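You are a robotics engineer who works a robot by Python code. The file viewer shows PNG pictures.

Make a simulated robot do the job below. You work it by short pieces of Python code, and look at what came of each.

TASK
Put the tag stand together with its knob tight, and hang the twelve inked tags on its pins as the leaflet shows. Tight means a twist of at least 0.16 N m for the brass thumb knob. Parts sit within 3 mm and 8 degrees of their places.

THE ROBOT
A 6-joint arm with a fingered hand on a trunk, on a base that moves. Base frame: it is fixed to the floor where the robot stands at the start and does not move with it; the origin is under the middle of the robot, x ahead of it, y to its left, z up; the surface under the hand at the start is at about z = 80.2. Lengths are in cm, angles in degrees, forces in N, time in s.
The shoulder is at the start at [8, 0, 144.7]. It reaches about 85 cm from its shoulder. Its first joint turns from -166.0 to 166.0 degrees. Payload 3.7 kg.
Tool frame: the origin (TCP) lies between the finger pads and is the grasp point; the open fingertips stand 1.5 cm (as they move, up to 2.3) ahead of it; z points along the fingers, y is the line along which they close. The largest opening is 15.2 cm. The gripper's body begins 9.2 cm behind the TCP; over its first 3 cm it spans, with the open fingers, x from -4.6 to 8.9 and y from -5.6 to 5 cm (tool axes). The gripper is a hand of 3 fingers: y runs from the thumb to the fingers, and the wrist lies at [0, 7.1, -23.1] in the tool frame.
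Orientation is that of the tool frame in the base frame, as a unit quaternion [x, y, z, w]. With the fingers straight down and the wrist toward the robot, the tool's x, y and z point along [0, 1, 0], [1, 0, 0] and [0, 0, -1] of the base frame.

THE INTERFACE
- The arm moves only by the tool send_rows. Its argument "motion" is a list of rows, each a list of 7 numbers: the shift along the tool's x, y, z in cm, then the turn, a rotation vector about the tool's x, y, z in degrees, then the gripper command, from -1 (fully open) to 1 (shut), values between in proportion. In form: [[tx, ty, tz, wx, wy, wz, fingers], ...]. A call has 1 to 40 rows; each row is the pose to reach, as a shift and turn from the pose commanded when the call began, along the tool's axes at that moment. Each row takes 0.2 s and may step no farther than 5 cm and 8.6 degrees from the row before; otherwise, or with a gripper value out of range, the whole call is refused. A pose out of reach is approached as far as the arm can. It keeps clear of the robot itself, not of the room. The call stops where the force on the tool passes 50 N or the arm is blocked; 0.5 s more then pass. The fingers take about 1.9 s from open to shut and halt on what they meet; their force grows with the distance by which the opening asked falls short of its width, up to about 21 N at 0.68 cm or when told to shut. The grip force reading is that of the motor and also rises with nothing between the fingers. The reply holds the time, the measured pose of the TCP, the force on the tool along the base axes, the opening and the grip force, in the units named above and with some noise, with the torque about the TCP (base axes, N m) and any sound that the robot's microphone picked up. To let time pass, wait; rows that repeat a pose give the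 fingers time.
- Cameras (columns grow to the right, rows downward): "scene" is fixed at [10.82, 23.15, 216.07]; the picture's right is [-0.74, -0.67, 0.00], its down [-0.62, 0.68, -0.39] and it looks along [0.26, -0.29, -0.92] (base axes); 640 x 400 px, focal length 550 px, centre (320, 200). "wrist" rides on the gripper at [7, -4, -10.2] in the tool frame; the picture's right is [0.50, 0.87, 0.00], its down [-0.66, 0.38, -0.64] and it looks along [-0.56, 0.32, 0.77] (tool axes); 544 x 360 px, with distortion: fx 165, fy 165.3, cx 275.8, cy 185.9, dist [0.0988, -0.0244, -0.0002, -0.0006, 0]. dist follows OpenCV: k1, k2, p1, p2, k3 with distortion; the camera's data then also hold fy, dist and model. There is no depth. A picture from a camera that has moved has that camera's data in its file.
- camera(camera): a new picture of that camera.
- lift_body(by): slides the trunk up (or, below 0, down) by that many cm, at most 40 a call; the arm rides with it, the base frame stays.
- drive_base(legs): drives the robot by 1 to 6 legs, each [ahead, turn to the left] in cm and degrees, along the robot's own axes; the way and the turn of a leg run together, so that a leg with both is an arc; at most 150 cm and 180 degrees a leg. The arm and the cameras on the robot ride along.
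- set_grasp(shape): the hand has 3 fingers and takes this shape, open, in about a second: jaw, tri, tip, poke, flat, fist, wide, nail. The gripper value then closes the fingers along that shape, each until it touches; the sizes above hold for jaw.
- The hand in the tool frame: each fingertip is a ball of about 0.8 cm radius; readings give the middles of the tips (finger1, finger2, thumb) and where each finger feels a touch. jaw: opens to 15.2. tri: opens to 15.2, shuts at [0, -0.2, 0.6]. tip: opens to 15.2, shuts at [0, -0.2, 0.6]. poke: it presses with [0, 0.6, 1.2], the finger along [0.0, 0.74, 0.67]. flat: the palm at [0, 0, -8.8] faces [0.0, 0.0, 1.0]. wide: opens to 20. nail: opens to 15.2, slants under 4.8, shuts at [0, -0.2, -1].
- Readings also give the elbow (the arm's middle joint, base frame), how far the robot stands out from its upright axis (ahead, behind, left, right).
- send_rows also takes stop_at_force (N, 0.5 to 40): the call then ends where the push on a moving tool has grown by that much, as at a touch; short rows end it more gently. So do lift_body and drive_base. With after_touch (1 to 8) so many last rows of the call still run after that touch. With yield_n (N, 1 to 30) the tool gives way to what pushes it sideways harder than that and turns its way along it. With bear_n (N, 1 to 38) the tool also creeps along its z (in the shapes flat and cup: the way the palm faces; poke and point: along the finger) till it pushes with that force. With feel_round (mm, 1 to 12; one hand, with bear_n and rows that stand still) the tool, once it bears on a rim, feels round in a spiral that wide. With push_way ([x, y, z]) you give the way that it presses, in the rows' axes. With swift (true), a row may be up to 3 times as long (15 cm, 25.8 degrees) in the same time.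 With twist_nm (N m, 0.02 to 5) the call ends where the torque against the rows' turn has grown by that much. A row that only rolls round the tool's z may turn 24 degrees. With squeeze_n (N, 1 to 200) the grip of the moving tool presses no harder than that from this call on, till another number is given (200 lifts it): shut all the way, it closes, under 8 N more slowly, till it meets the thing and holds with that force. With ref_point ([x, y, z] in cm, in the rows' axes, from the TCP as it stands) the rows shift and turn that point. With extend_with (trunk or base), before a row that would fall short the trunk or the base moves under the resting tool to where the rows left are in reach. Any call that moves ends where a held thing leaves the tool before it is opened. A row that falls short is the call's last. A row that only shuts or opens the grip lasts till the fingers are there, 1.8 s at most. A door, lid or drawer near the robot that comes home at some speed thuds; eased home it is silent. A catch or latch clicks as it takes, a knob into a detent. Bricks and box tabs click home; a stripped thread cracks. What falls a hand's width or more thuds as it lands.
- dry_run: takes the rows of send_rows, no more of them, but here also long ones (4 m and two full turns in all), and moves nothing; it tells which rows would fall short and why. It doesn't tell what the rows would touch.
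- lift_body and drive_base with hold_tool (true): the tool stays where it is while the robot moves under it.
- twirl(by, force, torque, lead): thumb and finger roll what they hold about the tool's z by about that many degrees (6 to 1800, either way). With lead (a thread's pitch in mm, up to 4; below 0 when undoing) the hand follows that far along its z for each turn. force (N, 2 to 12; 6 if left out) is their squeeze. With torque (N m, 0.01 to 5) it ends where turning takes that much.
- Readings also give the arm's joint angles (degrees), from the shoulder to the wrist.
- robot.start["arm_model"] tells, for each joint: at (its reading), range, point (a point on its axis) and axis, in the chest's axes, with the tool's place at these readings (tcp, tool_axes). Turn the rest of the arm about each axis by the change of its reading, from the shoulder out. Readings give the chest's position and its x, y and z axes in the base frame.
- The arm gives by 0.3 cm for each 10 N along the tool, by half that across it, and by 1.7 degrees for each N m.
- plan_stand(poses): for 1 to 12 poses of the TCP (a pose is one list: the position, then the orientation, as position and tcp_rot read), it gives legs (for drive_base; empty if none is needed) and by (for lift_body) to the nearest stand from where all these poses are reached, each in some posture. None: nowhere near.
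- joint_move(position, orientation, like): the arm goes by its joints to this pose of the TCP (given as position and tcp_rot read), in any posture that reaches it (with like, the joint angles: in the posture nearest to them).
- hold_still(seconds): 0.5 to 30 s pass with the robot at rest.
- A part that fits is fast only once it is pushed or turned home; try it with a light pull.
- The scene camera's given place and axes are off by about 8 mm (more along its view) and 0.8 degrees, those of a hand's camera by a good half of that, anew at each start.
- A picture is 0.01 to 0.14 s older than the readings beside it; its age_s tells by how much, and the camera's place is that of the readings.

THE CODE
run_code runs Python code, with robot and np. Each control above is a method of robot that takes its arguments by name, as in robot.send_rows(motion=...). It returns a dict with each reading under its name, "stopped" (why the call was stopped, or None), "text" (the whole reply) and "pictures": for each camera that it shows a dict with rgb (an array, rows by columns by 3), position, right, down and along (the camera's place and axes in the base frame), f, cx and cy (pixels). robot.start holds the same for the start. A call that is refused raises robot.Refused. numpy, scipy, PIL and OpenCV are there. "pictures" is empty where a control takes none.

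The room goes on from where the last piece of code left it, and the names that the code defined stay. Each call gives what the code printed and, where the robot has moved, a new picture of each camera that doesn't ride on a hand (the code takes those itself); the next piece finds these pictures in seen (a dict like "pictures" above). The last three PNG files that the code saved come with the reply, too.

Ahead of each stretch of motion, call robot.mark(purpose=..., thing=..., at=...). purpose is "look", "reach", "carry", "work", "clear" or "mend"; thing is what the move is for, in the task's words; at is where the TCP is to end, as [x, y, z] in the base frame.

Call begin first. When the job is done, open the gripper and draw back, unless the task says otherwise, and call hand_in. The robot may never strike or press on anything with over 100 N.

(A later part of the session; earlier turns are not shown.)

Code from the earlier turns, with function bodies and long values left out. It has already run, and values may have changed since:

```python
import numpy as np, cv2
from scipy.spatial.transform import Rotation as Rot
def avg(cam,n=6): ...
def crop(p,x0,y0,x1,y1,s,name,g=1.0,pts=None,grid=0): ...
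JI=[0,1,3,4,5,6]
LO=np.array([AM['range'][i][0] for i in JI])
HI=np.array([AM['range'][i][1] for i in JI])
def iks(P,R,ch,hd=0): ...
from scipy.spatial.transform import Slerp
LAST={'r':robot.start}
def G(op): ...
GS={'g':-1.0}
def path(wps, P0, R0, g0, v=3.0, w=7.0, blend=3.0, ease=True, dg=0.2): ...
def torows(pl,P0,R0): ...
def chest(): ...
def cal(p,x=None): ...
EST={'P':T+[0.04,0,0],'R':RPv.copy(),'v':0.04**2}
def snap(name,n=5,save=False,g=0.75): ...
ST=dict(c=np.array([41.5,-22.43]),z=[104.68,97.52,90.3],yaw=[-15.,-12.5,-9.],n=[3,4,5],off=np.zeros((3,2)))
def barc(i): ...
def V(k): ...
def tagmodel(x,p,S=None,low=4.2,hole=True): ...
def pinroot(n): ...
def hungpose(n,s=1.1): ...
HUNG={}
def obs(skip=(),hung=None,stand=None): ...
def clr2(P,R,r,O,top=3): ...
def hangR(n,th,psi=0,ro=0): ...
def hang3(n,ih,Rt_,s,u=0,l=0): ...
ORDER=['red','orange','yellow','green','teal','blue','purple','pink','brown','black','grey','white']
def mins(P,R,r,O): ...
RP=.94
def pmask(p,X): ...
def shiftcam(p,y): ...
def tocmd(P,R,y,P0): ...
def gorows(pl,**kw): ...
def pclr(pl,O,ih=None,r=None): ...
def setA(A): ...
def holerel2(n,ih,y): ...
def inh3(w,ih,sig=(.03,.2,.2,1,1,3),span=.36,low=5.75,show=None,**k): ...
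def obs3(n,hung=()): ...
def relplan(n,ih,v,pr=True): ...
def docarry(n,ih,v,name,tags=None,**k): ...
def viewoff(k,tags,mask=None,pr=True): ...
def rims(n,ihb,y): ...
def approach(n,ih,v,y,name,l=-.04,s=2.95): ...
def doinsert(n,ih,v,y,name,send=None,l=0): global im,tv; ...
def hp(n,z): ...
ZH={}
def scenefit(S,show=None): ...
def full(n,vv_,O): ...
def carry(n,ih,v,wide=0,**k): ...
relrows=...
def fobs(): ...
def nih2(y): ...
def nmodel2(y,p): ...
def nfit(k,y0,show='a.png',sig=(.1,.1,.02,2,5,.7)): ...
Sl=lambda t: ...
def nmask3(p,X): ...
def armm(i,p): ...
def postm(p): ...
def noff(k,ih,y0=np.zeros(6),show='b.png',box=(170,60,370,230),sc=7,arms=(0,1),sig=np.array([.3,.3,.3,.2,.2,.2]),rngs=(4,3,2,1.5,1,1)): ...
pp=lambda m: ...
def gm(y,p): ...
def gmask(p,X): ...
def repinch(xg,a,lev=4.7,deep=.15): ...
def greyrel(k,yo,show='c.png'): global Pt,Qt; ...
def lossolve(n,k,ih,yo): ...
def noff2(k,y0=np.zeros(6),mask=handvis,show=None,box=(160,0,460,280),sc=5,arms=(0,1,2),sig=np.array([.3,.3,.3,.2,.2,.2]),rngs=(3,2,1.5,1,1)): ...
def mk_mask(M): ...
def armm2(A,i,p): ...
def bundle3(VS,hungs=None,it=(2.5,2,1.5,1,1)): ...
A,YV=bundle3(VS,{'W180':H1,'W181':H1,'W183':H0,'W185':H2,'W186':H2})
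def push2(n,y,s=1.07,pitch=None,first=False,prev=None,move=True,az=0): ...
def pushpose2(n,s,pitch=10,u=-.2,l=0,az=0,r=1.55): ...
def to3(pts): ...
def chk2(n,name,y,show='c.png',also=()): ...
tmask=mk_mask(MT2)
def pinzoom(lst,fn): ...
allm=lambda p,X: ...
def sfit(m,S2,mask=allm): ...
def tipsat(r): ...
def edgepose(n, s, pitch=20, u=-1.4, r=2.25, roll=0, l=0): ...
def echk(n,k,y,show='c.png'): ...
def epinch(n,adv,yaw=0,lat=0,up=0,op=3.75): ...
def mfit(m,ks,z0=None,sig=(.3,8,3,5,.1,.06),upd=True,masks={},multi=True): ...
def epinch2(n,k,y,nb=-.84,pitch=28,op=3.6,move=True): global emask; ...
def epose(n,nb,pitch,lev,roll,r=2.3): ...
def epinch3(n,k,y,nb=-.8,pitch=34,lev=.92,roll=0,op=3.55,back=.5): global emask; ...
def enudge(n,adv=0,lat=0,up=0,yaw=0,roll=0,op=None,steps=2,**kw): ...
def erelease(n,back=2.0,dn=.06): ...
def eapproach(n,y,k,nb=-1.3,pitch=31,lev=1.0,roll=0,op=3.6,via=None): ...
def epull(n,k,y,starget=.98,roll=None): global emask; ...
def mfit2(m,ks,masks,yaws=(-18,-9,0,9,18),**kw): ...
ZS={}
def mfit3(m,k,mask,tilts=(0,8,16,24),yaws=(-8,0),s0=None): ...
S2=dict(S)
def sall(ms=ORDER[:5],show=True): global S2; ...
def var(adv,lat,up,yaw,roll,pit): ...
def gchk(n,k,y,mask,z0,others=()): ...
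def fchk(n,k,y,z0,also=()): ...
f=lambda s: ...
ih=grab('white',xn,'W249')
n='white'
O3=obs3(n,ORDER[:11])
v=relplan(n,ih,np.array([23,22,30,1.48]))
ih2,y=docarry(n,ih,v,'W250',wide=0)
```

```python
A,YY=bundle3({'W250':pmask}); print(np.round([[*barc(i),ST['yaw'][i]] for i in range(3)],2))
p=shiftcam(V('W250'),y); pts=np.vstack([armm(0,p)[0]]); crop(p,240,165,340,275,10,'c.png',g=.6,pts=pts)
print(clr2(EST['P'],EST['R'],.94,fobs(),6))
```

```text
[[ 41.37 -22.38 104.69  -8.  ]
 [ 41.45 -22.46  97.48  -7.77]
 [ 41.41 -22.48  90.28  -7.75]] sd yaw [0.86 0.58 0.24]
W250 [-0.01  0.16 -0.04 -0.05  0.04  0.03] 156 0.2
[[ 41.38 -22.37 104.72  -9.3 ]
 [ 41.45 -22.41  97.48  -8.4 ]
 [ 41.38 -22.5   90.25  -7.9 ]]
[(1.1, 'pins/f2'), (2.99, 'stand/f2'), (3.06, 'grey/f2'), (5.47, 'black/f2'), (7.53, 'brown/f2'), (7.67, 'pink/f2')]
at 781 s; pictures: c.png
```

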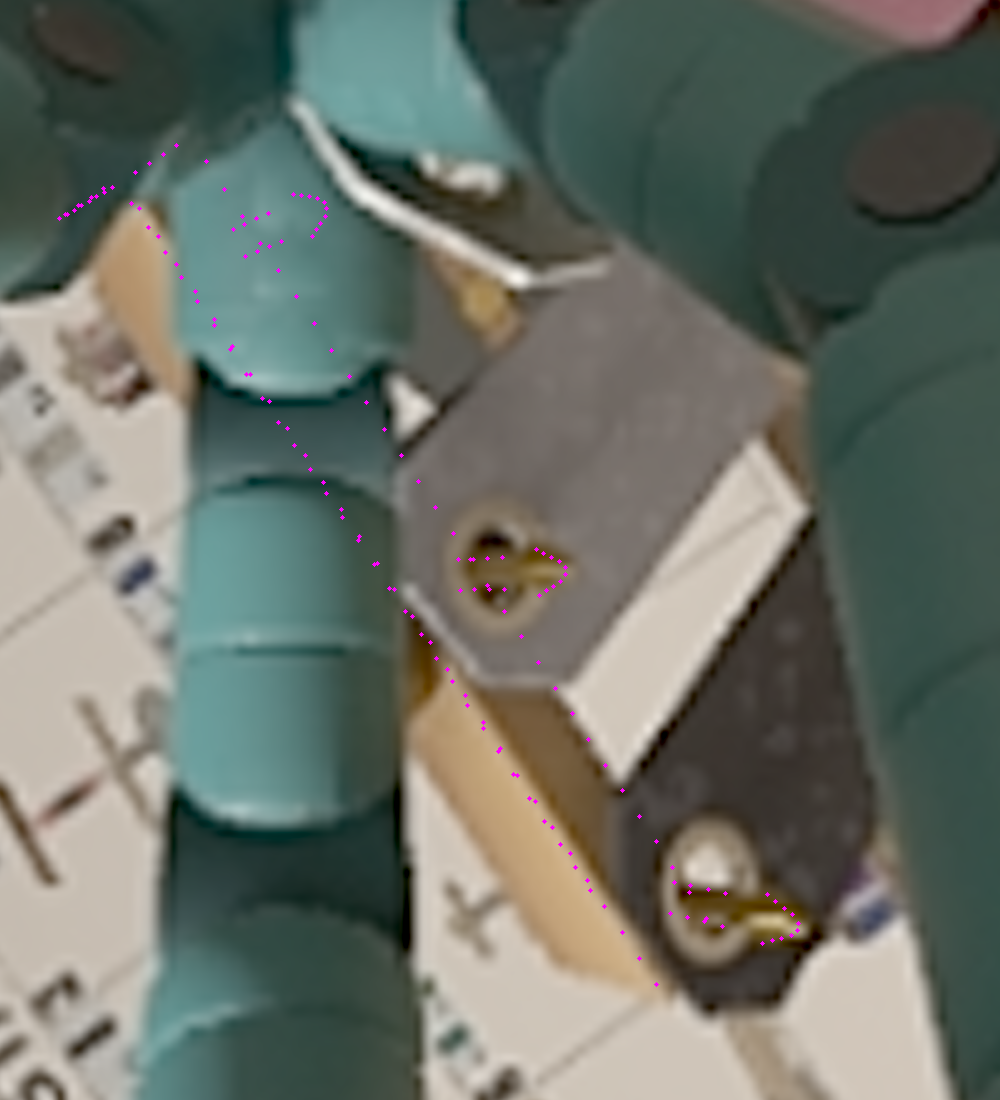

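```python
A[0,3]=-8.4; A[0,:3]=[41.37,-22.38,104.71]; setA(A)
for m in HUNG: HUNG[m]=hp(m,ZH[m])
y=viewoff('W250',[]); ih=ih2; holerel2(n,ih,y)
ih2,y=approach(n,ih,v,y,'W251')
p=shiftcam(V('W251'),y); crop(p,240,150,350,280,9,'d.png',g=.6,pts=armm(0,p)[0]); A,YY=bundle3({'W251':pmask})
```

```text
W250 true-EST [-0.09  0.2  -0.03 -0.2  -0.18 -0.08] n 430 med 0.24 sd [0.03 0.02 0.02]
hole s,left,up [4.9  0.2  0.13]
stopped None | P [ 36.46 -27.32 105.44] inn [ 0.04  0.12 -0.15] [-0.19 -0.33  0.12] F [-1.1, 1.0, -0.5] M [0.0, 0.04, 0.04] op 0.03 gf 1.7 q [95, 19, 108, -28, -51, -133] chest [-3.61, 14.13, 135.75]
   fingertips: [[0.83, 0.47, 0.55], [-0.82, 0.4, 0.58], [-0.03, -0.79, 0.54]] | touch: [[0.12, 0.35, 0.63], [-0.21, 0.35, 0.61], [0.04, -0.07, 0.54]]
grid [0. 0.] score 9.36
fit [-0.005  1.418 -0.422  0.828  1.159  8.973] n [54] med 0.16 inl 0.93
pinch on tag [-0.   -1.1  -0.76] margin 0.33 hole [0.02 1.58 0.6 ]
W251 true-EST [ 0.07  0.17  0.01 -0.27 -0.12 -0.01] n 386 med 0.27 sd [0.03 0.01 0.02]
hole s,left,up [ 2.77 -0.03 -0.11]
want [-0.07 -0.06]
[[ 41.38 -22.42 104.69  -8.95]
 [ 41.44 -22.48  97.49  -8.53]
 [ 41.39 -22.46  90.29  -7.57]] sd yaw [0.57 0.45 0.23]
W251 [ 0.09  0.14  0.01 -0.02 -0.04  0.01] 178 0.19
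at 783 s; pictures: scene, c.png, d.png
```

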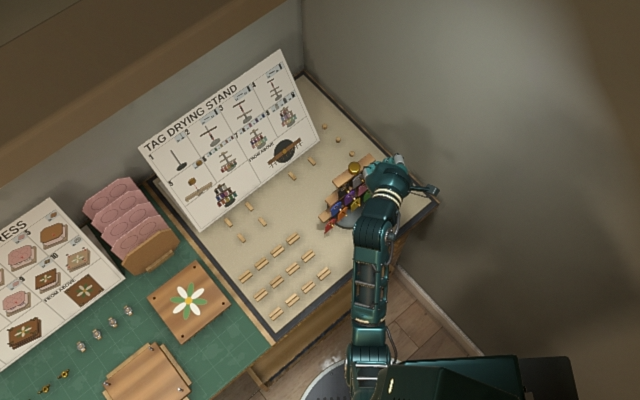

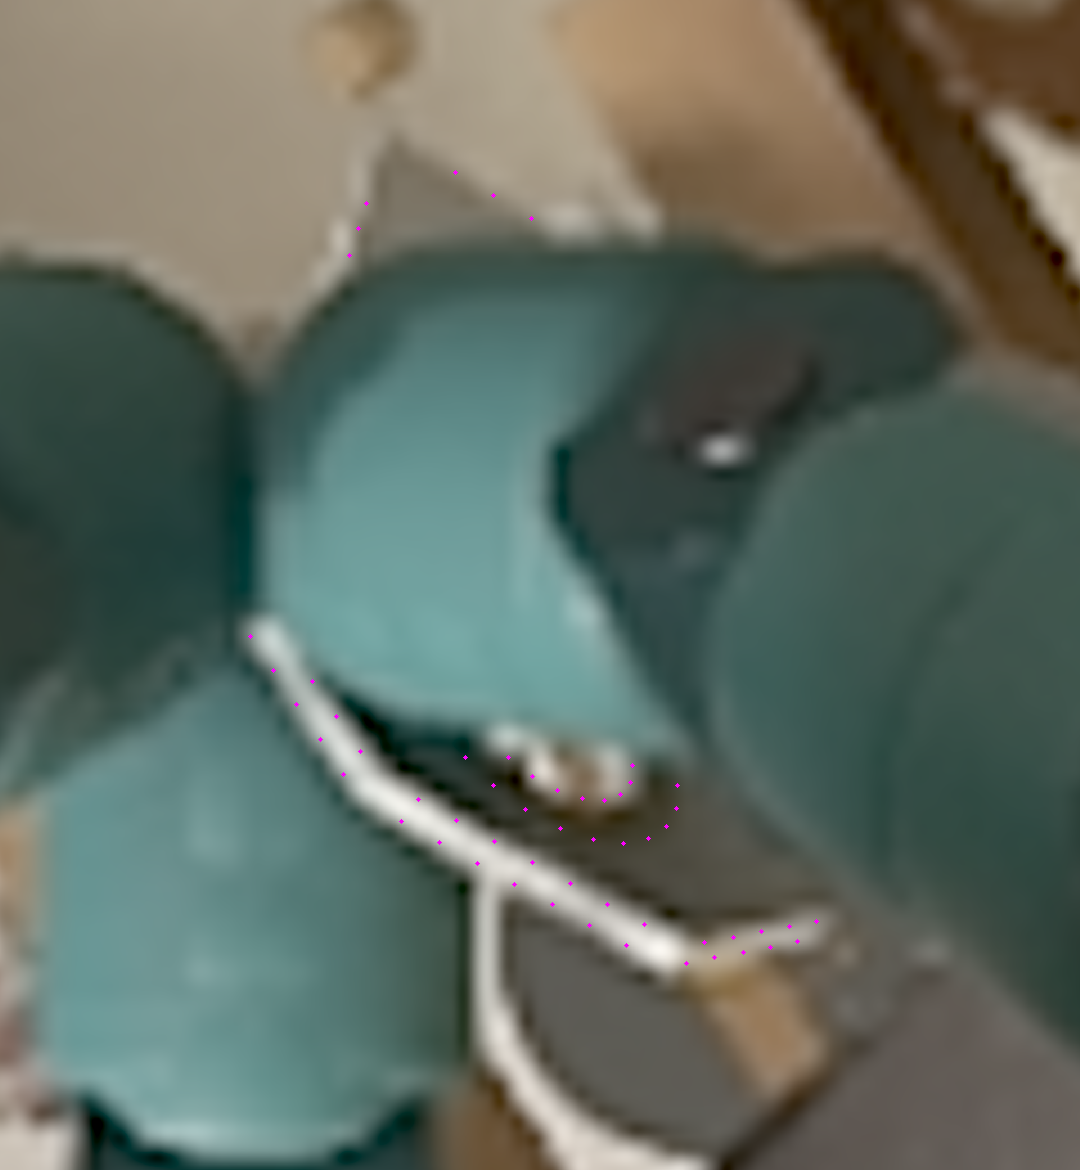

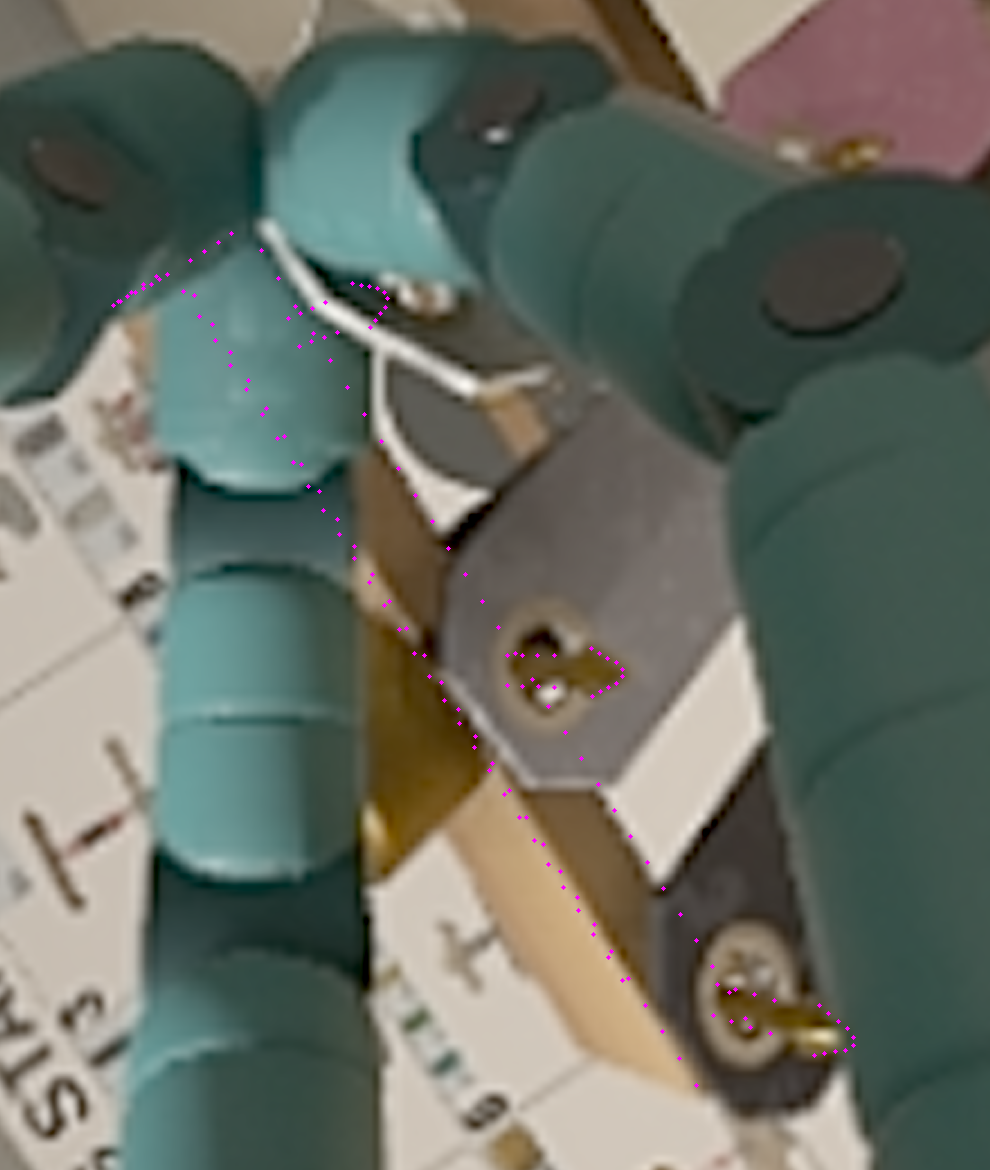

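```python
ih=ih2; robot.mark(purpose='carry',thing='white tag',at=[float(t) for t in hang3(n,ih,hangR(n,*v[:3]),v[3])[0]])
o,y=doinsert(n,ih,v,y,'W252')
p=shiftcam(V('W252'),y); crop(p,240,150,350,280,9,'d.png',g=.6,pts=armm(0,p)[0]); A,YY=bundle3({'W252':pmask})
```

```text
[[2.7, -0.07, -0.06], [2.18, -0.07, -0.06], [1.77, 0.05, 0.04], [1.48, 0.05, 0.04]] 0.17 0.13
stopped None | P [ 37.73 -27.46 105.6 ] inn [-0.05 -0.06  0.03] [-0.02  0.2   0.15] F [0.0, 0.0, -0.2] M [0.0, 0.01, -0.02] op 0.03 gf 1.7 q [94, 21, 105, -29, -52, -132] chest [-3.61, 14.14, 135.75]
   fingertips: [[0.83, 0.47, 0.55], [-0.82, 0.4, 0.58], [-0.03, -0.79, 0.54]] | touch: [[0.09, 0.31, 0.55], [-0.06, 0.23, 0.6], [-0.06, -0.12, 0.66]]
grid [0. 0.] score 8.49
fit [-0.001  1.422 -0.43   0.852  1.115  8.862] n [55] med 0.18 inl 0.93
pinch on tag [ 0.   -1.1  -0.77] margin 0.33 hole [0.02 1.58 0.59]
W252 true-EST [-0.04  0.02  0.05 -0.23  0.05 -0.03] n 359 med 0.24 sd [0.03 0.01 0.02]
hole s,left,up [ 1.6  -0.14  0.08]
tilt 31 clear 0.08 at s,l,u [1.89 0.16 0.25] rim s 1.31..1.89 nearest rim l,u [0.08 0.34] normal [0.85 0.35 0.39]
hole s,left,up [ 1.6  -0.14  0.08]
[[ 41.36 -22.41 104.69  -9.28]
 [ 41.45 -22.45  97.47  -8.04]
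 [ 41.42 -22.46  90.3   -7.62]] sd yaw [0.56 0.28 0.21]
W252 [-0.02  0.01  0.06 -0.09  0.02  0.01] 188 0.22
at 785 s; pictures: scene, W252.png, c.png, d.png
```

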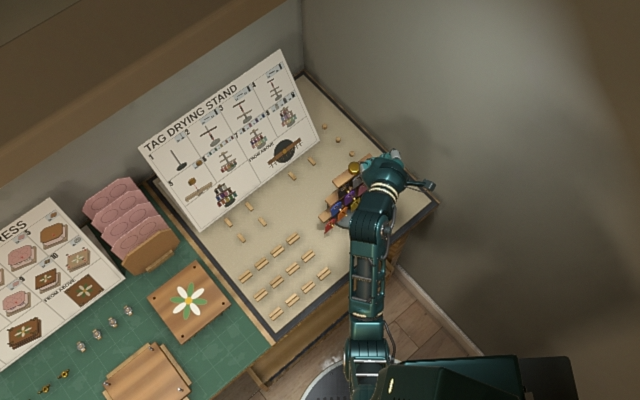

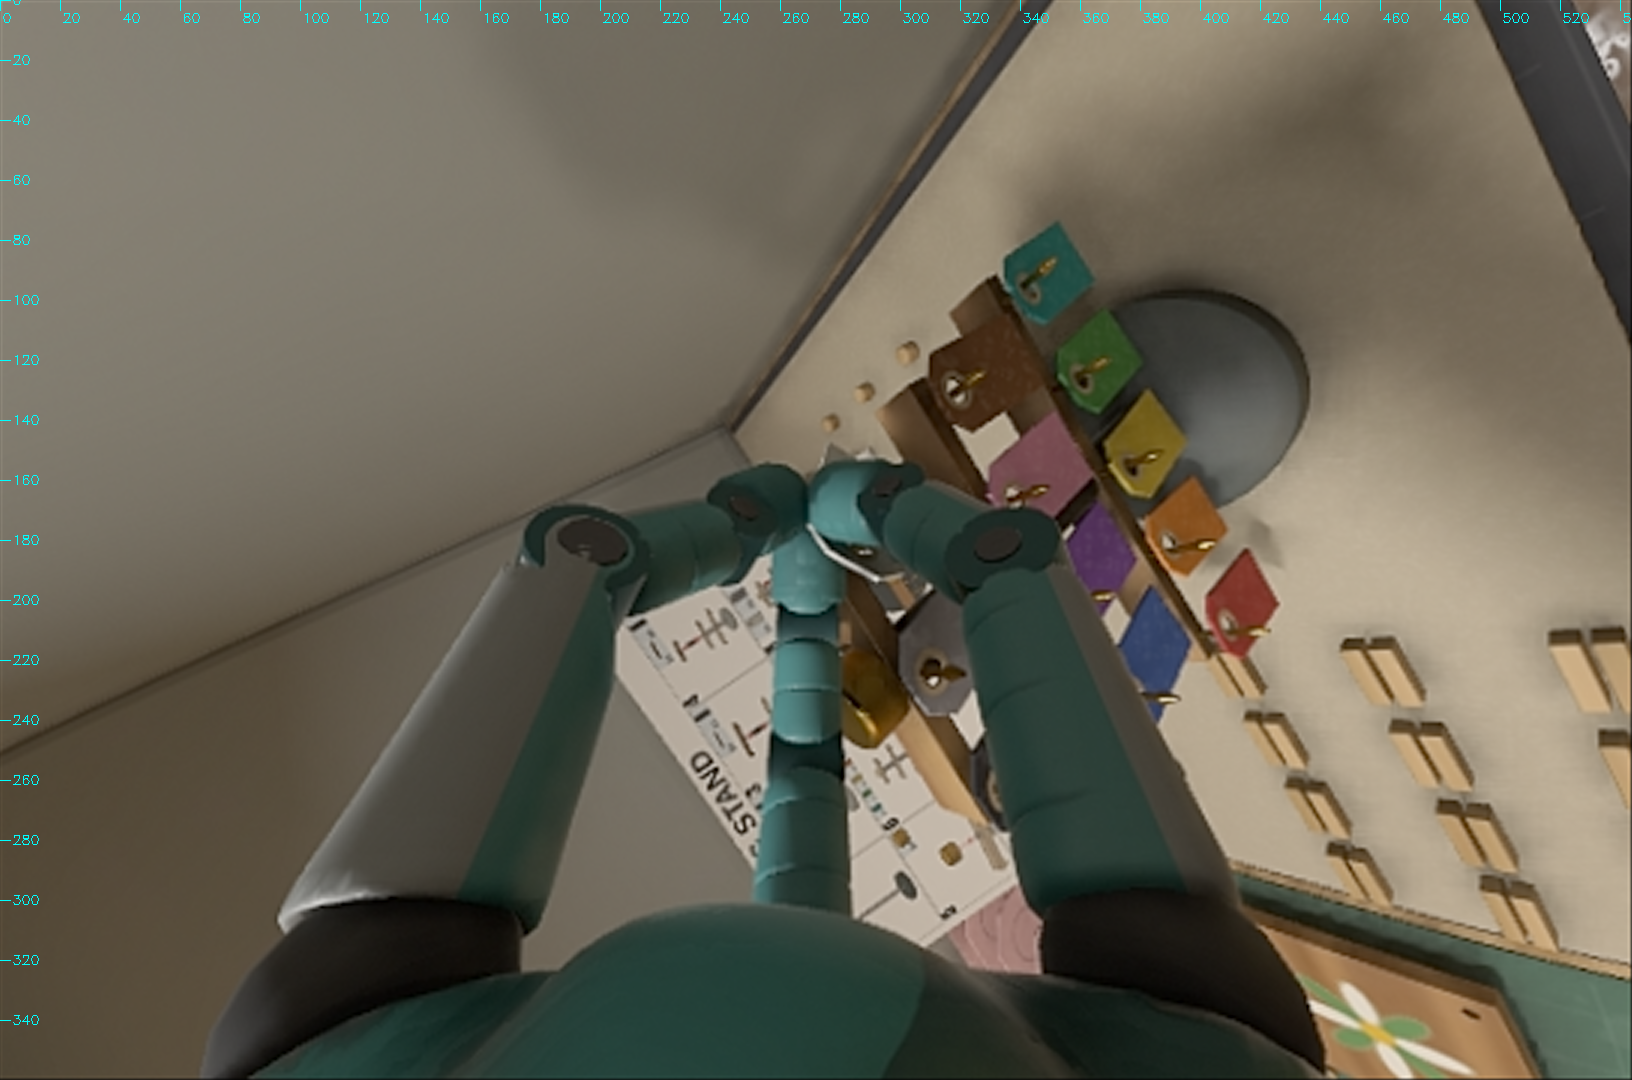

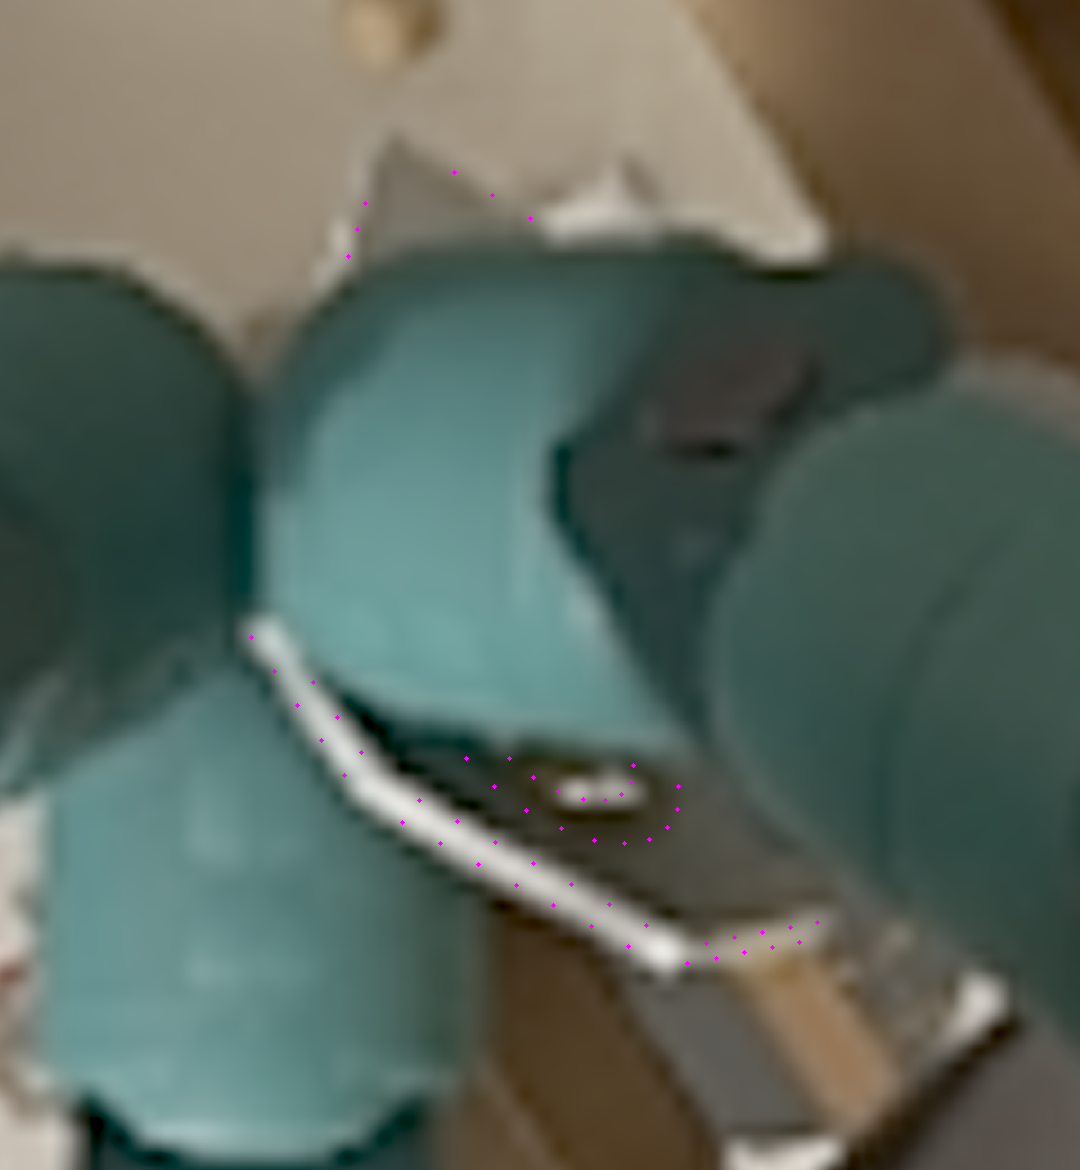

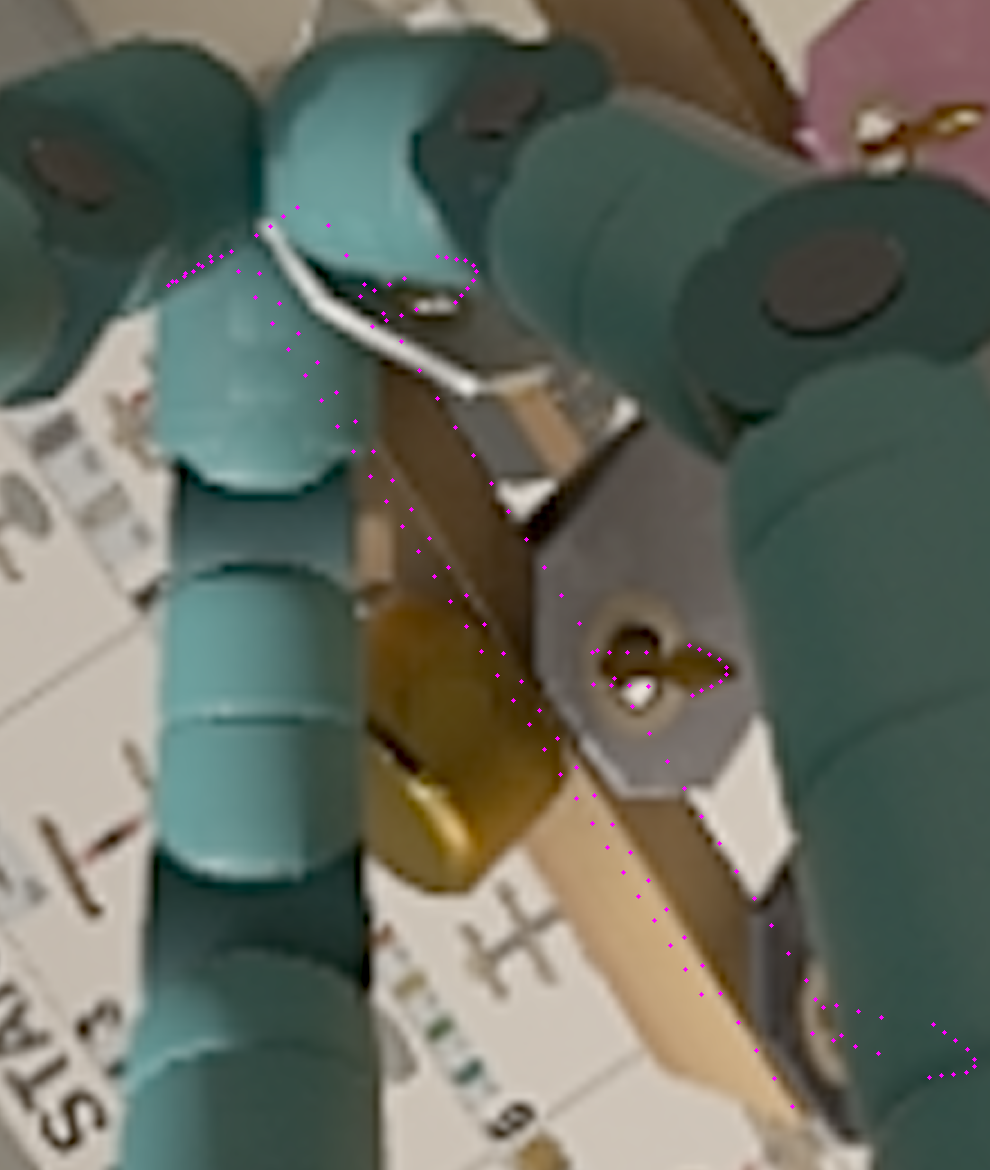

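```python
a,Rb=pinroot(n); P0,R0=EST['P'].copy(),EST['R'].copy()
r=gorows([(P0+Rb@[.06,.1,-.02],R0,GS['g']),(P0+Rb@[.14,.16,-.03],R0,GS['g']),(P0+Rb@[.14,.16,-.03],R0,GS['g'])],stop_at_force=2.5)
w=snap('W253',6); ih2=inh3(w,ih,show='c.png',sig=(.04,.1,.1,2,2,3),span=.12); y=viewoff('W253',[]); o=holerel2(n,ih2,y); rims(n,ih2,y); A,YY=bundle3({'W253':pmask,'W252':pmask,'W251':pmask})
p=shiftcam(V('W253'),y); crop(p,240,150,350,280,9,'d.png',g=.5,pts=armm(0,p)[0])
```

```text
stopped None | P [ 37.85 -27.29 105.56] inn [-0.13  0.1  -0.01] [-0.    0.08  0.07] F [0.2, 0.6, -0.6] M [-0.02, 0.0, 0.03] op 0.03 gf 1.7 q [93, 21, 105, -29, -52, -132] chest [-3.63, 14.14, 135.75]
   fingertips: [[0.83, 0.47, 0.55], [-0.82, 0.4, 0.58], [-0.03, -0.79, 0.54]] | touch: [[0.09, 0.19, 0.63], [-0.07, 0.36, 0.67], [0.0, -0.17, 0.56]]
grid [0. 0.] score 9.09
fit [-0.     1.411 -0.426  0.785  0.917  9.091] n [55] med 0.15 inl 0.95
pinch on tag [ 0.   -1.1  -0.76] margin 0.33 hole [0.02 1.57 0.59]
W253 true-EST [-0.1   0.07  0.06 -0.24 -0.05 -0.05] n 364 med 0.24 sd [0.03 0.01 0.02]
hole s,left,up [1.56 0.09 0.06]
tilt 32 clear 0.08 at s,l,u [ 1.27 -0.21 -0.11] rim s 1.26..1.85 nearest rim l,u [0.3  0.32] normal [0.85 0.35 0.39]
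[[ 41.37 -22.44 104.68  -9.42]
 [ 41.46 -22.47  97.46  -8.46]
 [ 41.39 -22.46  90.31  -7.53]] sd yaw [0.35 0.25 0.13]
W253 [-0.06  0.03  0.07 -0.01 -0.   -0.  ] 187 0.21
W252 [-0.03 -0.01  0.05 -0.04  0.05  0.02] 186 0.21
W251 [ 0.08  0.14 -0.   -0.03 -0.09  0.01] 178 0.2
at 786 s; pictures: scene, c.png, d.png
```

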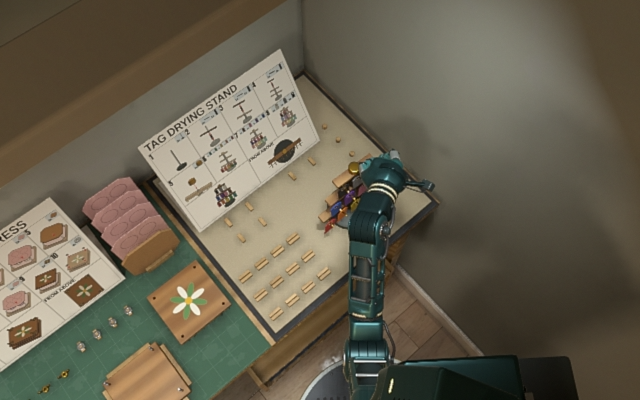

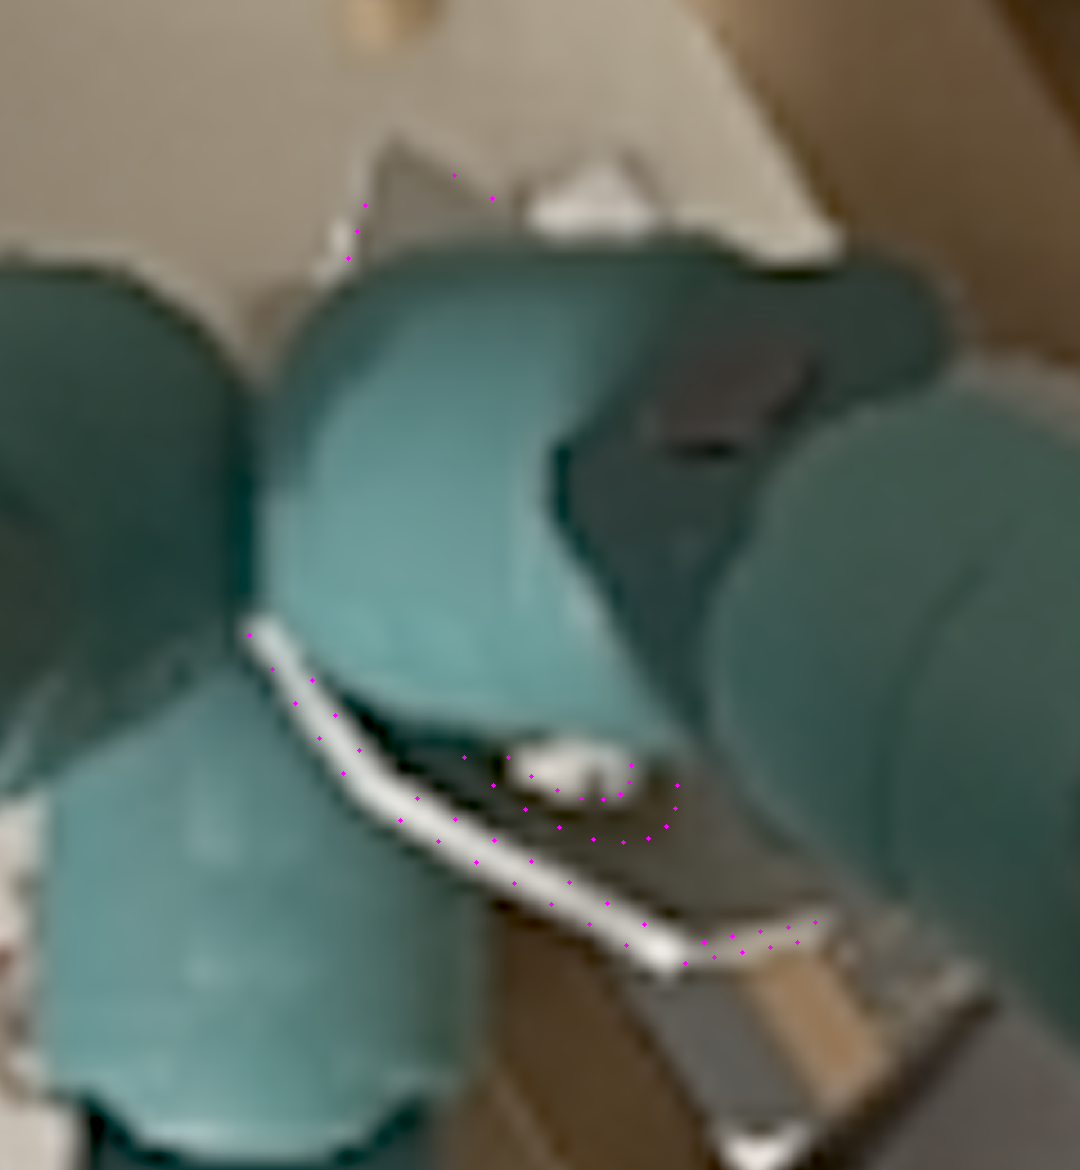

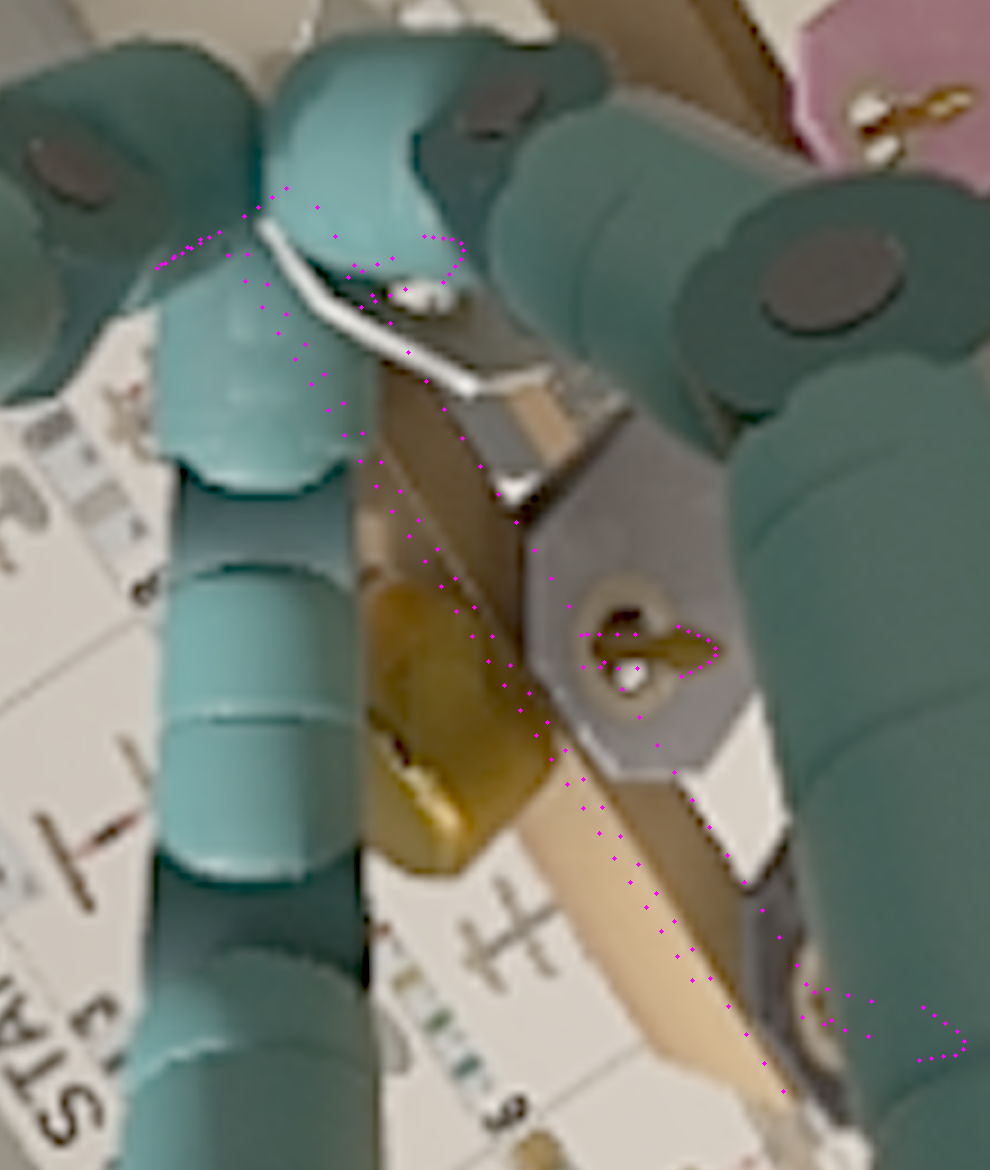

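```python
A[0,3]=-9.2; setA(A)
for m in HUNG: HUNG[m]=hp(m,ZH[m])
y=YY['W253']*.5+viewoff('W253',[])*.5; o=holerel2(n,ih2,y); rims(n,ih2,y); c,h=chest()
for pt in (14,20,25,30,35,45,60):
    print(pt,[[np.round(q[JI]).astype(int).tolist() for q in iks(*pushpose2(n,s_,pt),c,h) if q[5]<0] for s_ in (3.5,1.2)])
print(LO,HI); pl=relrows(n,o,v,y,.08)
for P,R,g in pl: print(np.round(Rb.T@(P-EST['P']),2),round((1-g)*7.6/2,2))
```

```text
W253 true-EST [-0.06  0.05  0.03 -0.18  0.01 -0.05] n 361 med 0.24 sd [0.03 0.01 0.02]
hole s,left,up [1.47 0.09 0.09]
tilt 32 clear 0.05 at s,l,u [ 1.18 -0.12 -0.17] rim s 1.18..1.77 nearest rim l,u [0.3  0.35] normal [0.85 0.36 0.39]
14 [[[118, 13, 90, 83, -30, 160]], [[115, 15, 87, 83, -27, 160]]]
20 [[], []]
25 [[], []]
30 [[[117, 16, 100, 46, -42, -172]], [[114, 18, 97, 43, -40, -170]]]
35 [[[116, 18, 101, 38, -48, -167]], [[113, 20, 99, 35, -45, -165]]]
45 [[[113, 22, 103, 27, -58, -163]], [[110, 24, 100, 24, -56, -161]]]
60 [[[108, 29, 102, 13, -73, -162]], [[106, 31, 98, 11, -71, -160]]]
[-164.  -66.    2. -164. -115. -172.] [164. 124. 147. 164.  55. 172.]
release ['own 0.04', 'stand 0.01', 'stand 0.26', 'own 0.65', 'own 0.92', 'own 1.17']
[-0.   -0.09 -0.13] 0.02
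[-0.06 -0.09 -0.1 ] 0.3
[-0.16 -0.21  0.28] 0.53
[-0.24 -0.28  0.71] 0.53
[-0.27 -0.35  1.05] 0.53
[-0.29 -0.41  1.35] 0.53
at 786 s; pictures: none, as the robot has not moved
```

```python
P0,R0=EST['P'].copy(),EST['R'].copy(); a,Rb=pinroot(n)
ds=[[0,-.05,-.09],[-.09,-.05,-.06],[-.19,-.16,.28],[-.26,-.24,.71],[-.29,-.31,1.05],[-.31,-.38,1.35]]; gs=[GS['g'],G(.6)]+[G(1.05)]*4
pl=[(P0+Rb@np.array(d),R0,g) for d,g in zip(ds,gs)]; O3=obs3(n,list(HUNG)); O3.pop('wall'); K=list(O3)
print([ '%s %.2f'%(K[m.argmin()],m.min()) for m in[mins(P+y[:3],R,[RP,RP,.86] if g>G(.5) else [1.1]*3 if g>G(.7) else [1.32]*3,O3) for P,R,g in pl]])
Pe=pl[-1][0]; TIPS=np.array([[1.4,.8,.6],[-1.4,.8,.6],[0,-1.62,.6]]); Pp,Rp=tocmd(*pushpose2(n,3.2,42,u=.15),y,P0); sl_=Slerp([0,1],Rot.from_matrix([R0,Rp]))
wps=[(Pe-Rb[:,0]*2.4+[0,0,.2],R0,None),(Pp-Rb[:,0]*.4+[0,0,.6],sl_(.8).as_matrix(),G(1.55)),(Pp,Rp,G(1.55))]
p2=path(wps,Pe,R0,G(1.05),[1.0,1,.7],7,1.5,True,.2); HUNG[n]=hungpose(n,1.7); HUNG[n][3]+=22
m=pclr([(P+y[:3],R,g) for P,R,g in p2],fobs()); t=robot.dry_run(motion=torows(pl+p2,P0,R0))['text']; print(len(p2),t)
if m>.15 and 'every row is in reach' in t:
    robot.mark(purpose='clear',thing='white tag',at=[float(t) for t in Pp]); r=gorows(pl+p2); snap('W254',6,True); print(r['text'][-300:])
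else: HUNG.pop(n)
```

```text
['own 0.02', 'stand 0.06', 'stand 0.28', 'own 0.62', 'own 0.89', 'own 1.15']
hand 0.93:white/f2 0.99:white/f2 1.31:white/f2 1.36:white/f2 1.12:white/f2 1.16:white/f2 1.21:white/f2 1.04:white/f2 0.94:white/f2
ik ok True q5 [-53, -54, -54, -54, -55] q3 [107, 110, 111, 108, 103]
9 every row is in reach
fingertips at the last pose, as now bent (base frame): [[34.5, -25.8, 103.0], [35.5, -25.2, 104.1], [35.2, -26.6, 104.0]]
stopped None | P [ 34.7  -25.86 104.15] inn [ 0.1  -0.08  0.1 ] [ 0.02 -0.29 -0.09] F [-0.4, -0.4, 0.4] M [-0.04, -0.02, 0.02] op 1.47 gf 0.1 q [113, 21, 103, 29, -55, -162] chest [-3.62, 14.13, 135.75]
   fingertips: [[1.4, 0.83, 0.69], [-1.38, 0.8, 0.58], [-0.09, -1.64, 0.58]]
ts allow a turn about the tool's z of: [100.0, 0.0]
trunk travel left (down, up): [-72.0, 12.0]
robot x, y, heading: [-3.39, 14.27, 45.0]
stands out: [26.8, 26.8, 30.4, 58.4]
chest position: [-3.62, 14.13, 135.75]
chest axes: [[0.7095, 0.7047, 0.0001], [-0.7047, 0.7095, 0.0001], [0.0, -0.0002, 1.0]]
at 790 s; pictures: scene, W254.png
```

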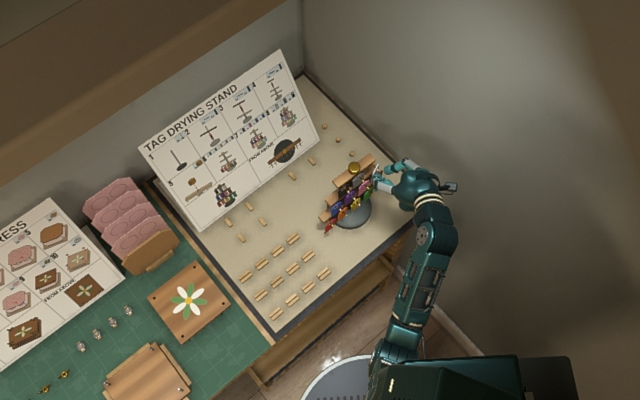

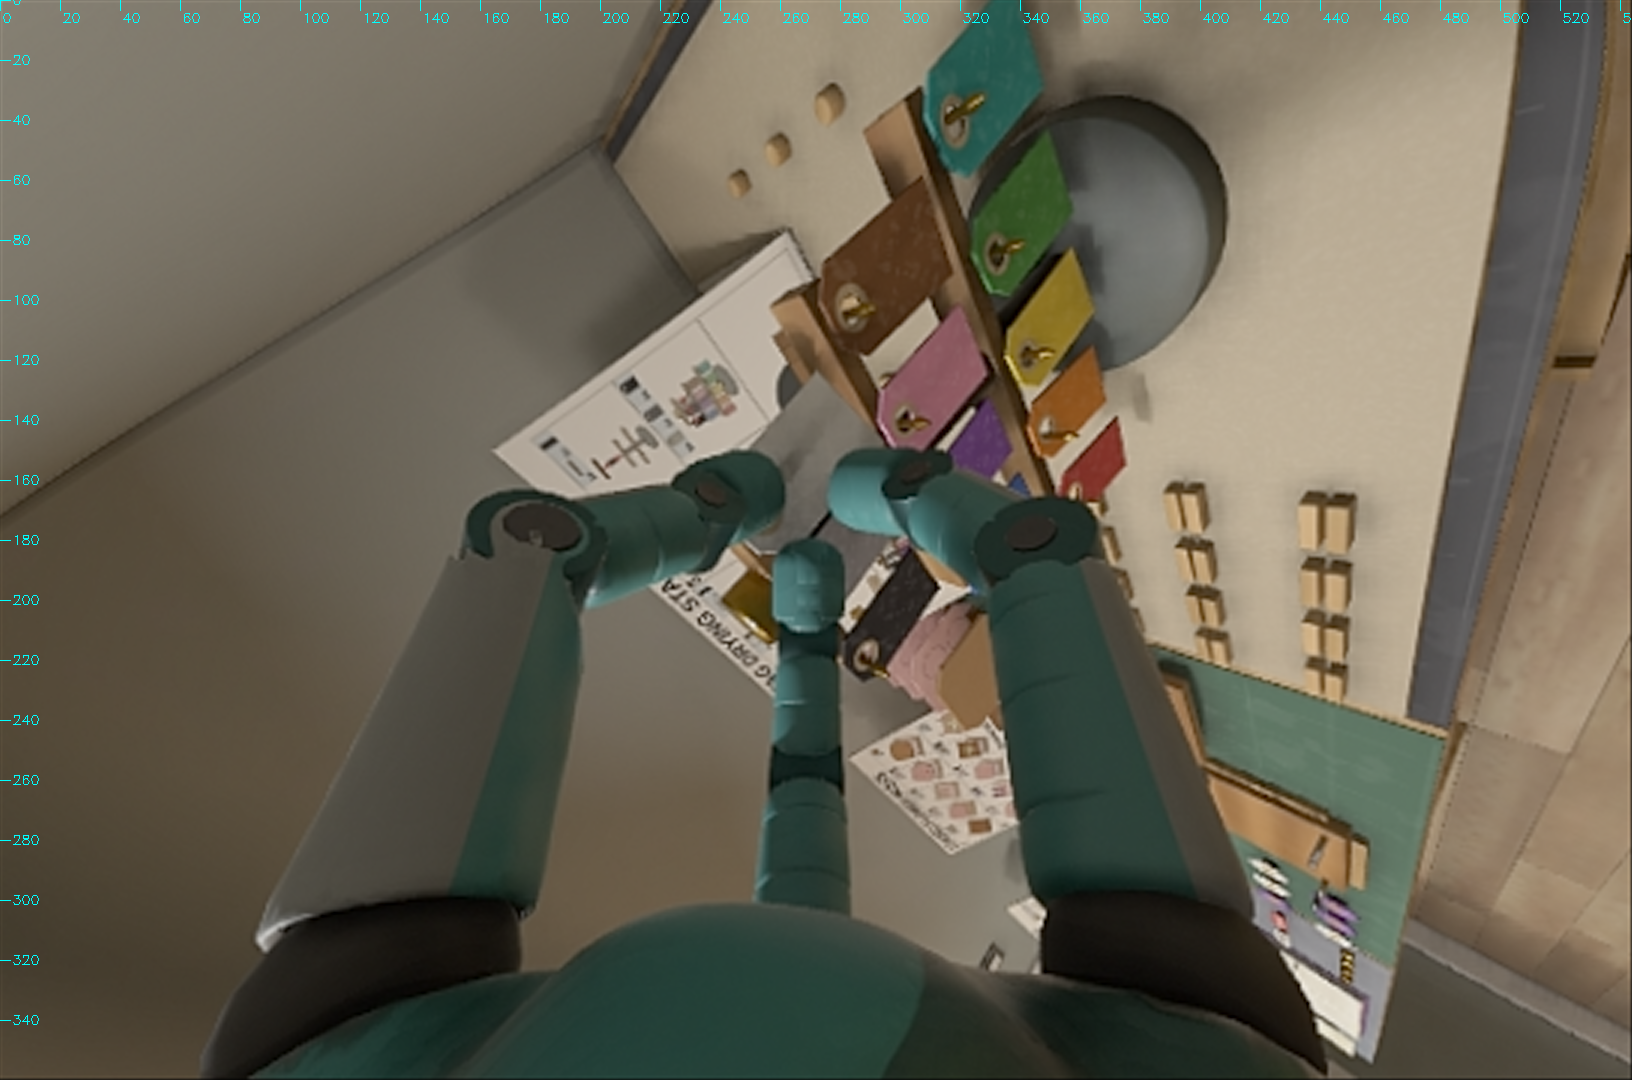

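```python
TIPS=np.array(LAST['r']['fingertips']); ZH[n]=np.array([1.65,20,0,0,0,-.04]); HUNG[n]=hp(n,ZH[n])
y=YV['W254']=noff2('W254',y,mask=tmask,sig=np.array([.12,.12,.1,.15,.15,.15]),rngs=(3,2,1.5,1,1))
x=scenefit(cal(avg('scene',12)))
for yw in (10,25,40):
    ZH[n]=np.array([1.65,yw,0,0,0,-.04]); sall([n],show=False)
sall(ORDER[:11],show=False); crop(S2,345,150,395,200,20,'s.png',g=.8,pts=tagmodel(hp(n,ZS[n]),S2,low=5.75,hole=False)[0])
ZH[n]=np.array([1.65,20,0,0,0,-.04]); mfit2(n,['W254'],{'W254':tmask},yaws=(0,10,20,30,40))
for m in ORDER[:11]: mfit(m,['W254'],masks={'W254':tmask},multi=False,upd=False,sig=(.3,8,.7,1.5,.04,.03))
p=shiftcam(V('W254'),y); crop(p,220,100,330,235,8,'c.png',g=.55,pts=np.vstack([tagmodel(HUNG[m],p,low=5.75)[0] for m in ORDER[9:]]))
```

```text
W254 true-EST [ 0.06 -0.07  0.05  0.14 -0.09 -0.11] n 203 med 0.26 sd [0.04 0.02 0.02]
fit [ 0.022 -0.056 -0.121  0.384 -0.925] n [274] med 0.32 inl 0.62
yaws [-9.32 -8.08 -8.45]
white fit [ 1.629 20.885 -0.26   0.321  0.019 -0.053] n [47] med 0.14 inl 0.81
white fit [ 1.626 21.274 -0.253  0.267  0.02  -0.054] n [45] med 0.15 inl 0.82
white fit [ 1.633 38.119  0.047  0.021  0.    -0.05 ] n [47] med 0.56 inl 0.45
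red fit [ 1.029  1.646  0.329  4.083 -0.184 -0.047] n [50] med 0.19 inl 0.84
orange fit [ 0.723  4.311  0.27   2.989 -0.149 -0.048] n [49] med 0.11 inl 0.88
yellow fit [ 0.984  2.219  0.52  -5.065  0.211 -0.052] n [50] med 0.06 inl 0.96
green fit [ 0.992  2.953  0.851 -5.681  0.184 -0.048] n [50] med 0.08 inl 0.88
teal fit [ 1.202 11.638  0.21  -5.577  0.198 -0.051] n [43] med 0.23 inl 0.74
blue fit [ 0.851  0.189  0.832 -2.933  0.107 -0.05 ] n [50] med 0.12 inl 0.96
purple fit [ 0.76  -0.532  1.07  -5.158  0.171 -0.05 ] n [49] med 0.18 inl 0.76
pink fit [ 0.88   0.484  0.803 -4.361  0.142 -0.047] n [47] med 0.19 inl 0.96
brown fit [ 1.237  5.097 -0.129 -5.361  0.186 -0.05 ] n [32] med 0.1 inl 0.81
black fit [ 0.605  0.655  0.036 -2.984  0.076 -0.049] n [48] med 0.12 inl 0.69
grey fit [ 0.704 -2.725  0.738 -5.817  0.2   -0.05 ] n [51] med 0.07 inl 0.88
white   ['W254'] s,yaw,tilt,roll,l,u [ 1.72 24.57  2.36 -3.41  0.12 -0.01] score 0.68 n 21
red     ['W254'] s,yaw,tilt,roll,l,u [ 0.96 -0.38  0.93  4.82 -0.17 -0.04] score 0.70 n 41
orange  ['W254'] s,yaw,tilt,roll,l,u [ 0.66  3.1   0.52  4.54 -0.14 -0.04] score 0.53 n 71
yellow  ['W254'] s,yaw,tilt,roll,l,u [ 0.96  2.28  0.65 -5.14  0.29 -0.01] score 0.74 n 71
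green   ['W254'] s,yaw,tilt,roll,l,u [ 0.98  2.25  0.5  -4.56  0.24 -0.04] score 0.79 n 71
teal    ['W254'] s,yaw,tilt,roll,l,u [ 0.91  3.22  0.31 -5.42  0.25 -0.04] score 0.68 n 66
blue    ['W254'] s,yaw,tilt,roll,l,u [ 1.05  3.54 -1.72 -4.01  0.09 -0.05] score 0.61 n 7
purple  ['W254'] s,yaw,tilt,roll,l,u [ 0.89  0.42 -1.98 -4.57  0.1  -0.03] score 0.60 n 24
pink    ['W254'] s,yaw,tilt,roll,l,u [ 0.79  0.95  0.82 -2.63  0.16 -0.03] score 0.68 n 65
brown   ['W254'] s,yaw,tilt,roll,l,u [ 0.87 -1.81  1.57 -0.34  0.02 -0.05] score 0.54 n 71
black   ['W254'] s,yaw,tilt,roll,l,u [ 0.69 -3.08 -1.1  -4.56  0.14 -0.04] score 0.63 n 59
grey    ['W254'] s,yaw,tilt,roll,l,u [ 0.77 -5.05 -1.17 -5.58  0.2  -0.04] score 0.55 n 8
at 790 s; pictures: s.png, c.png
```

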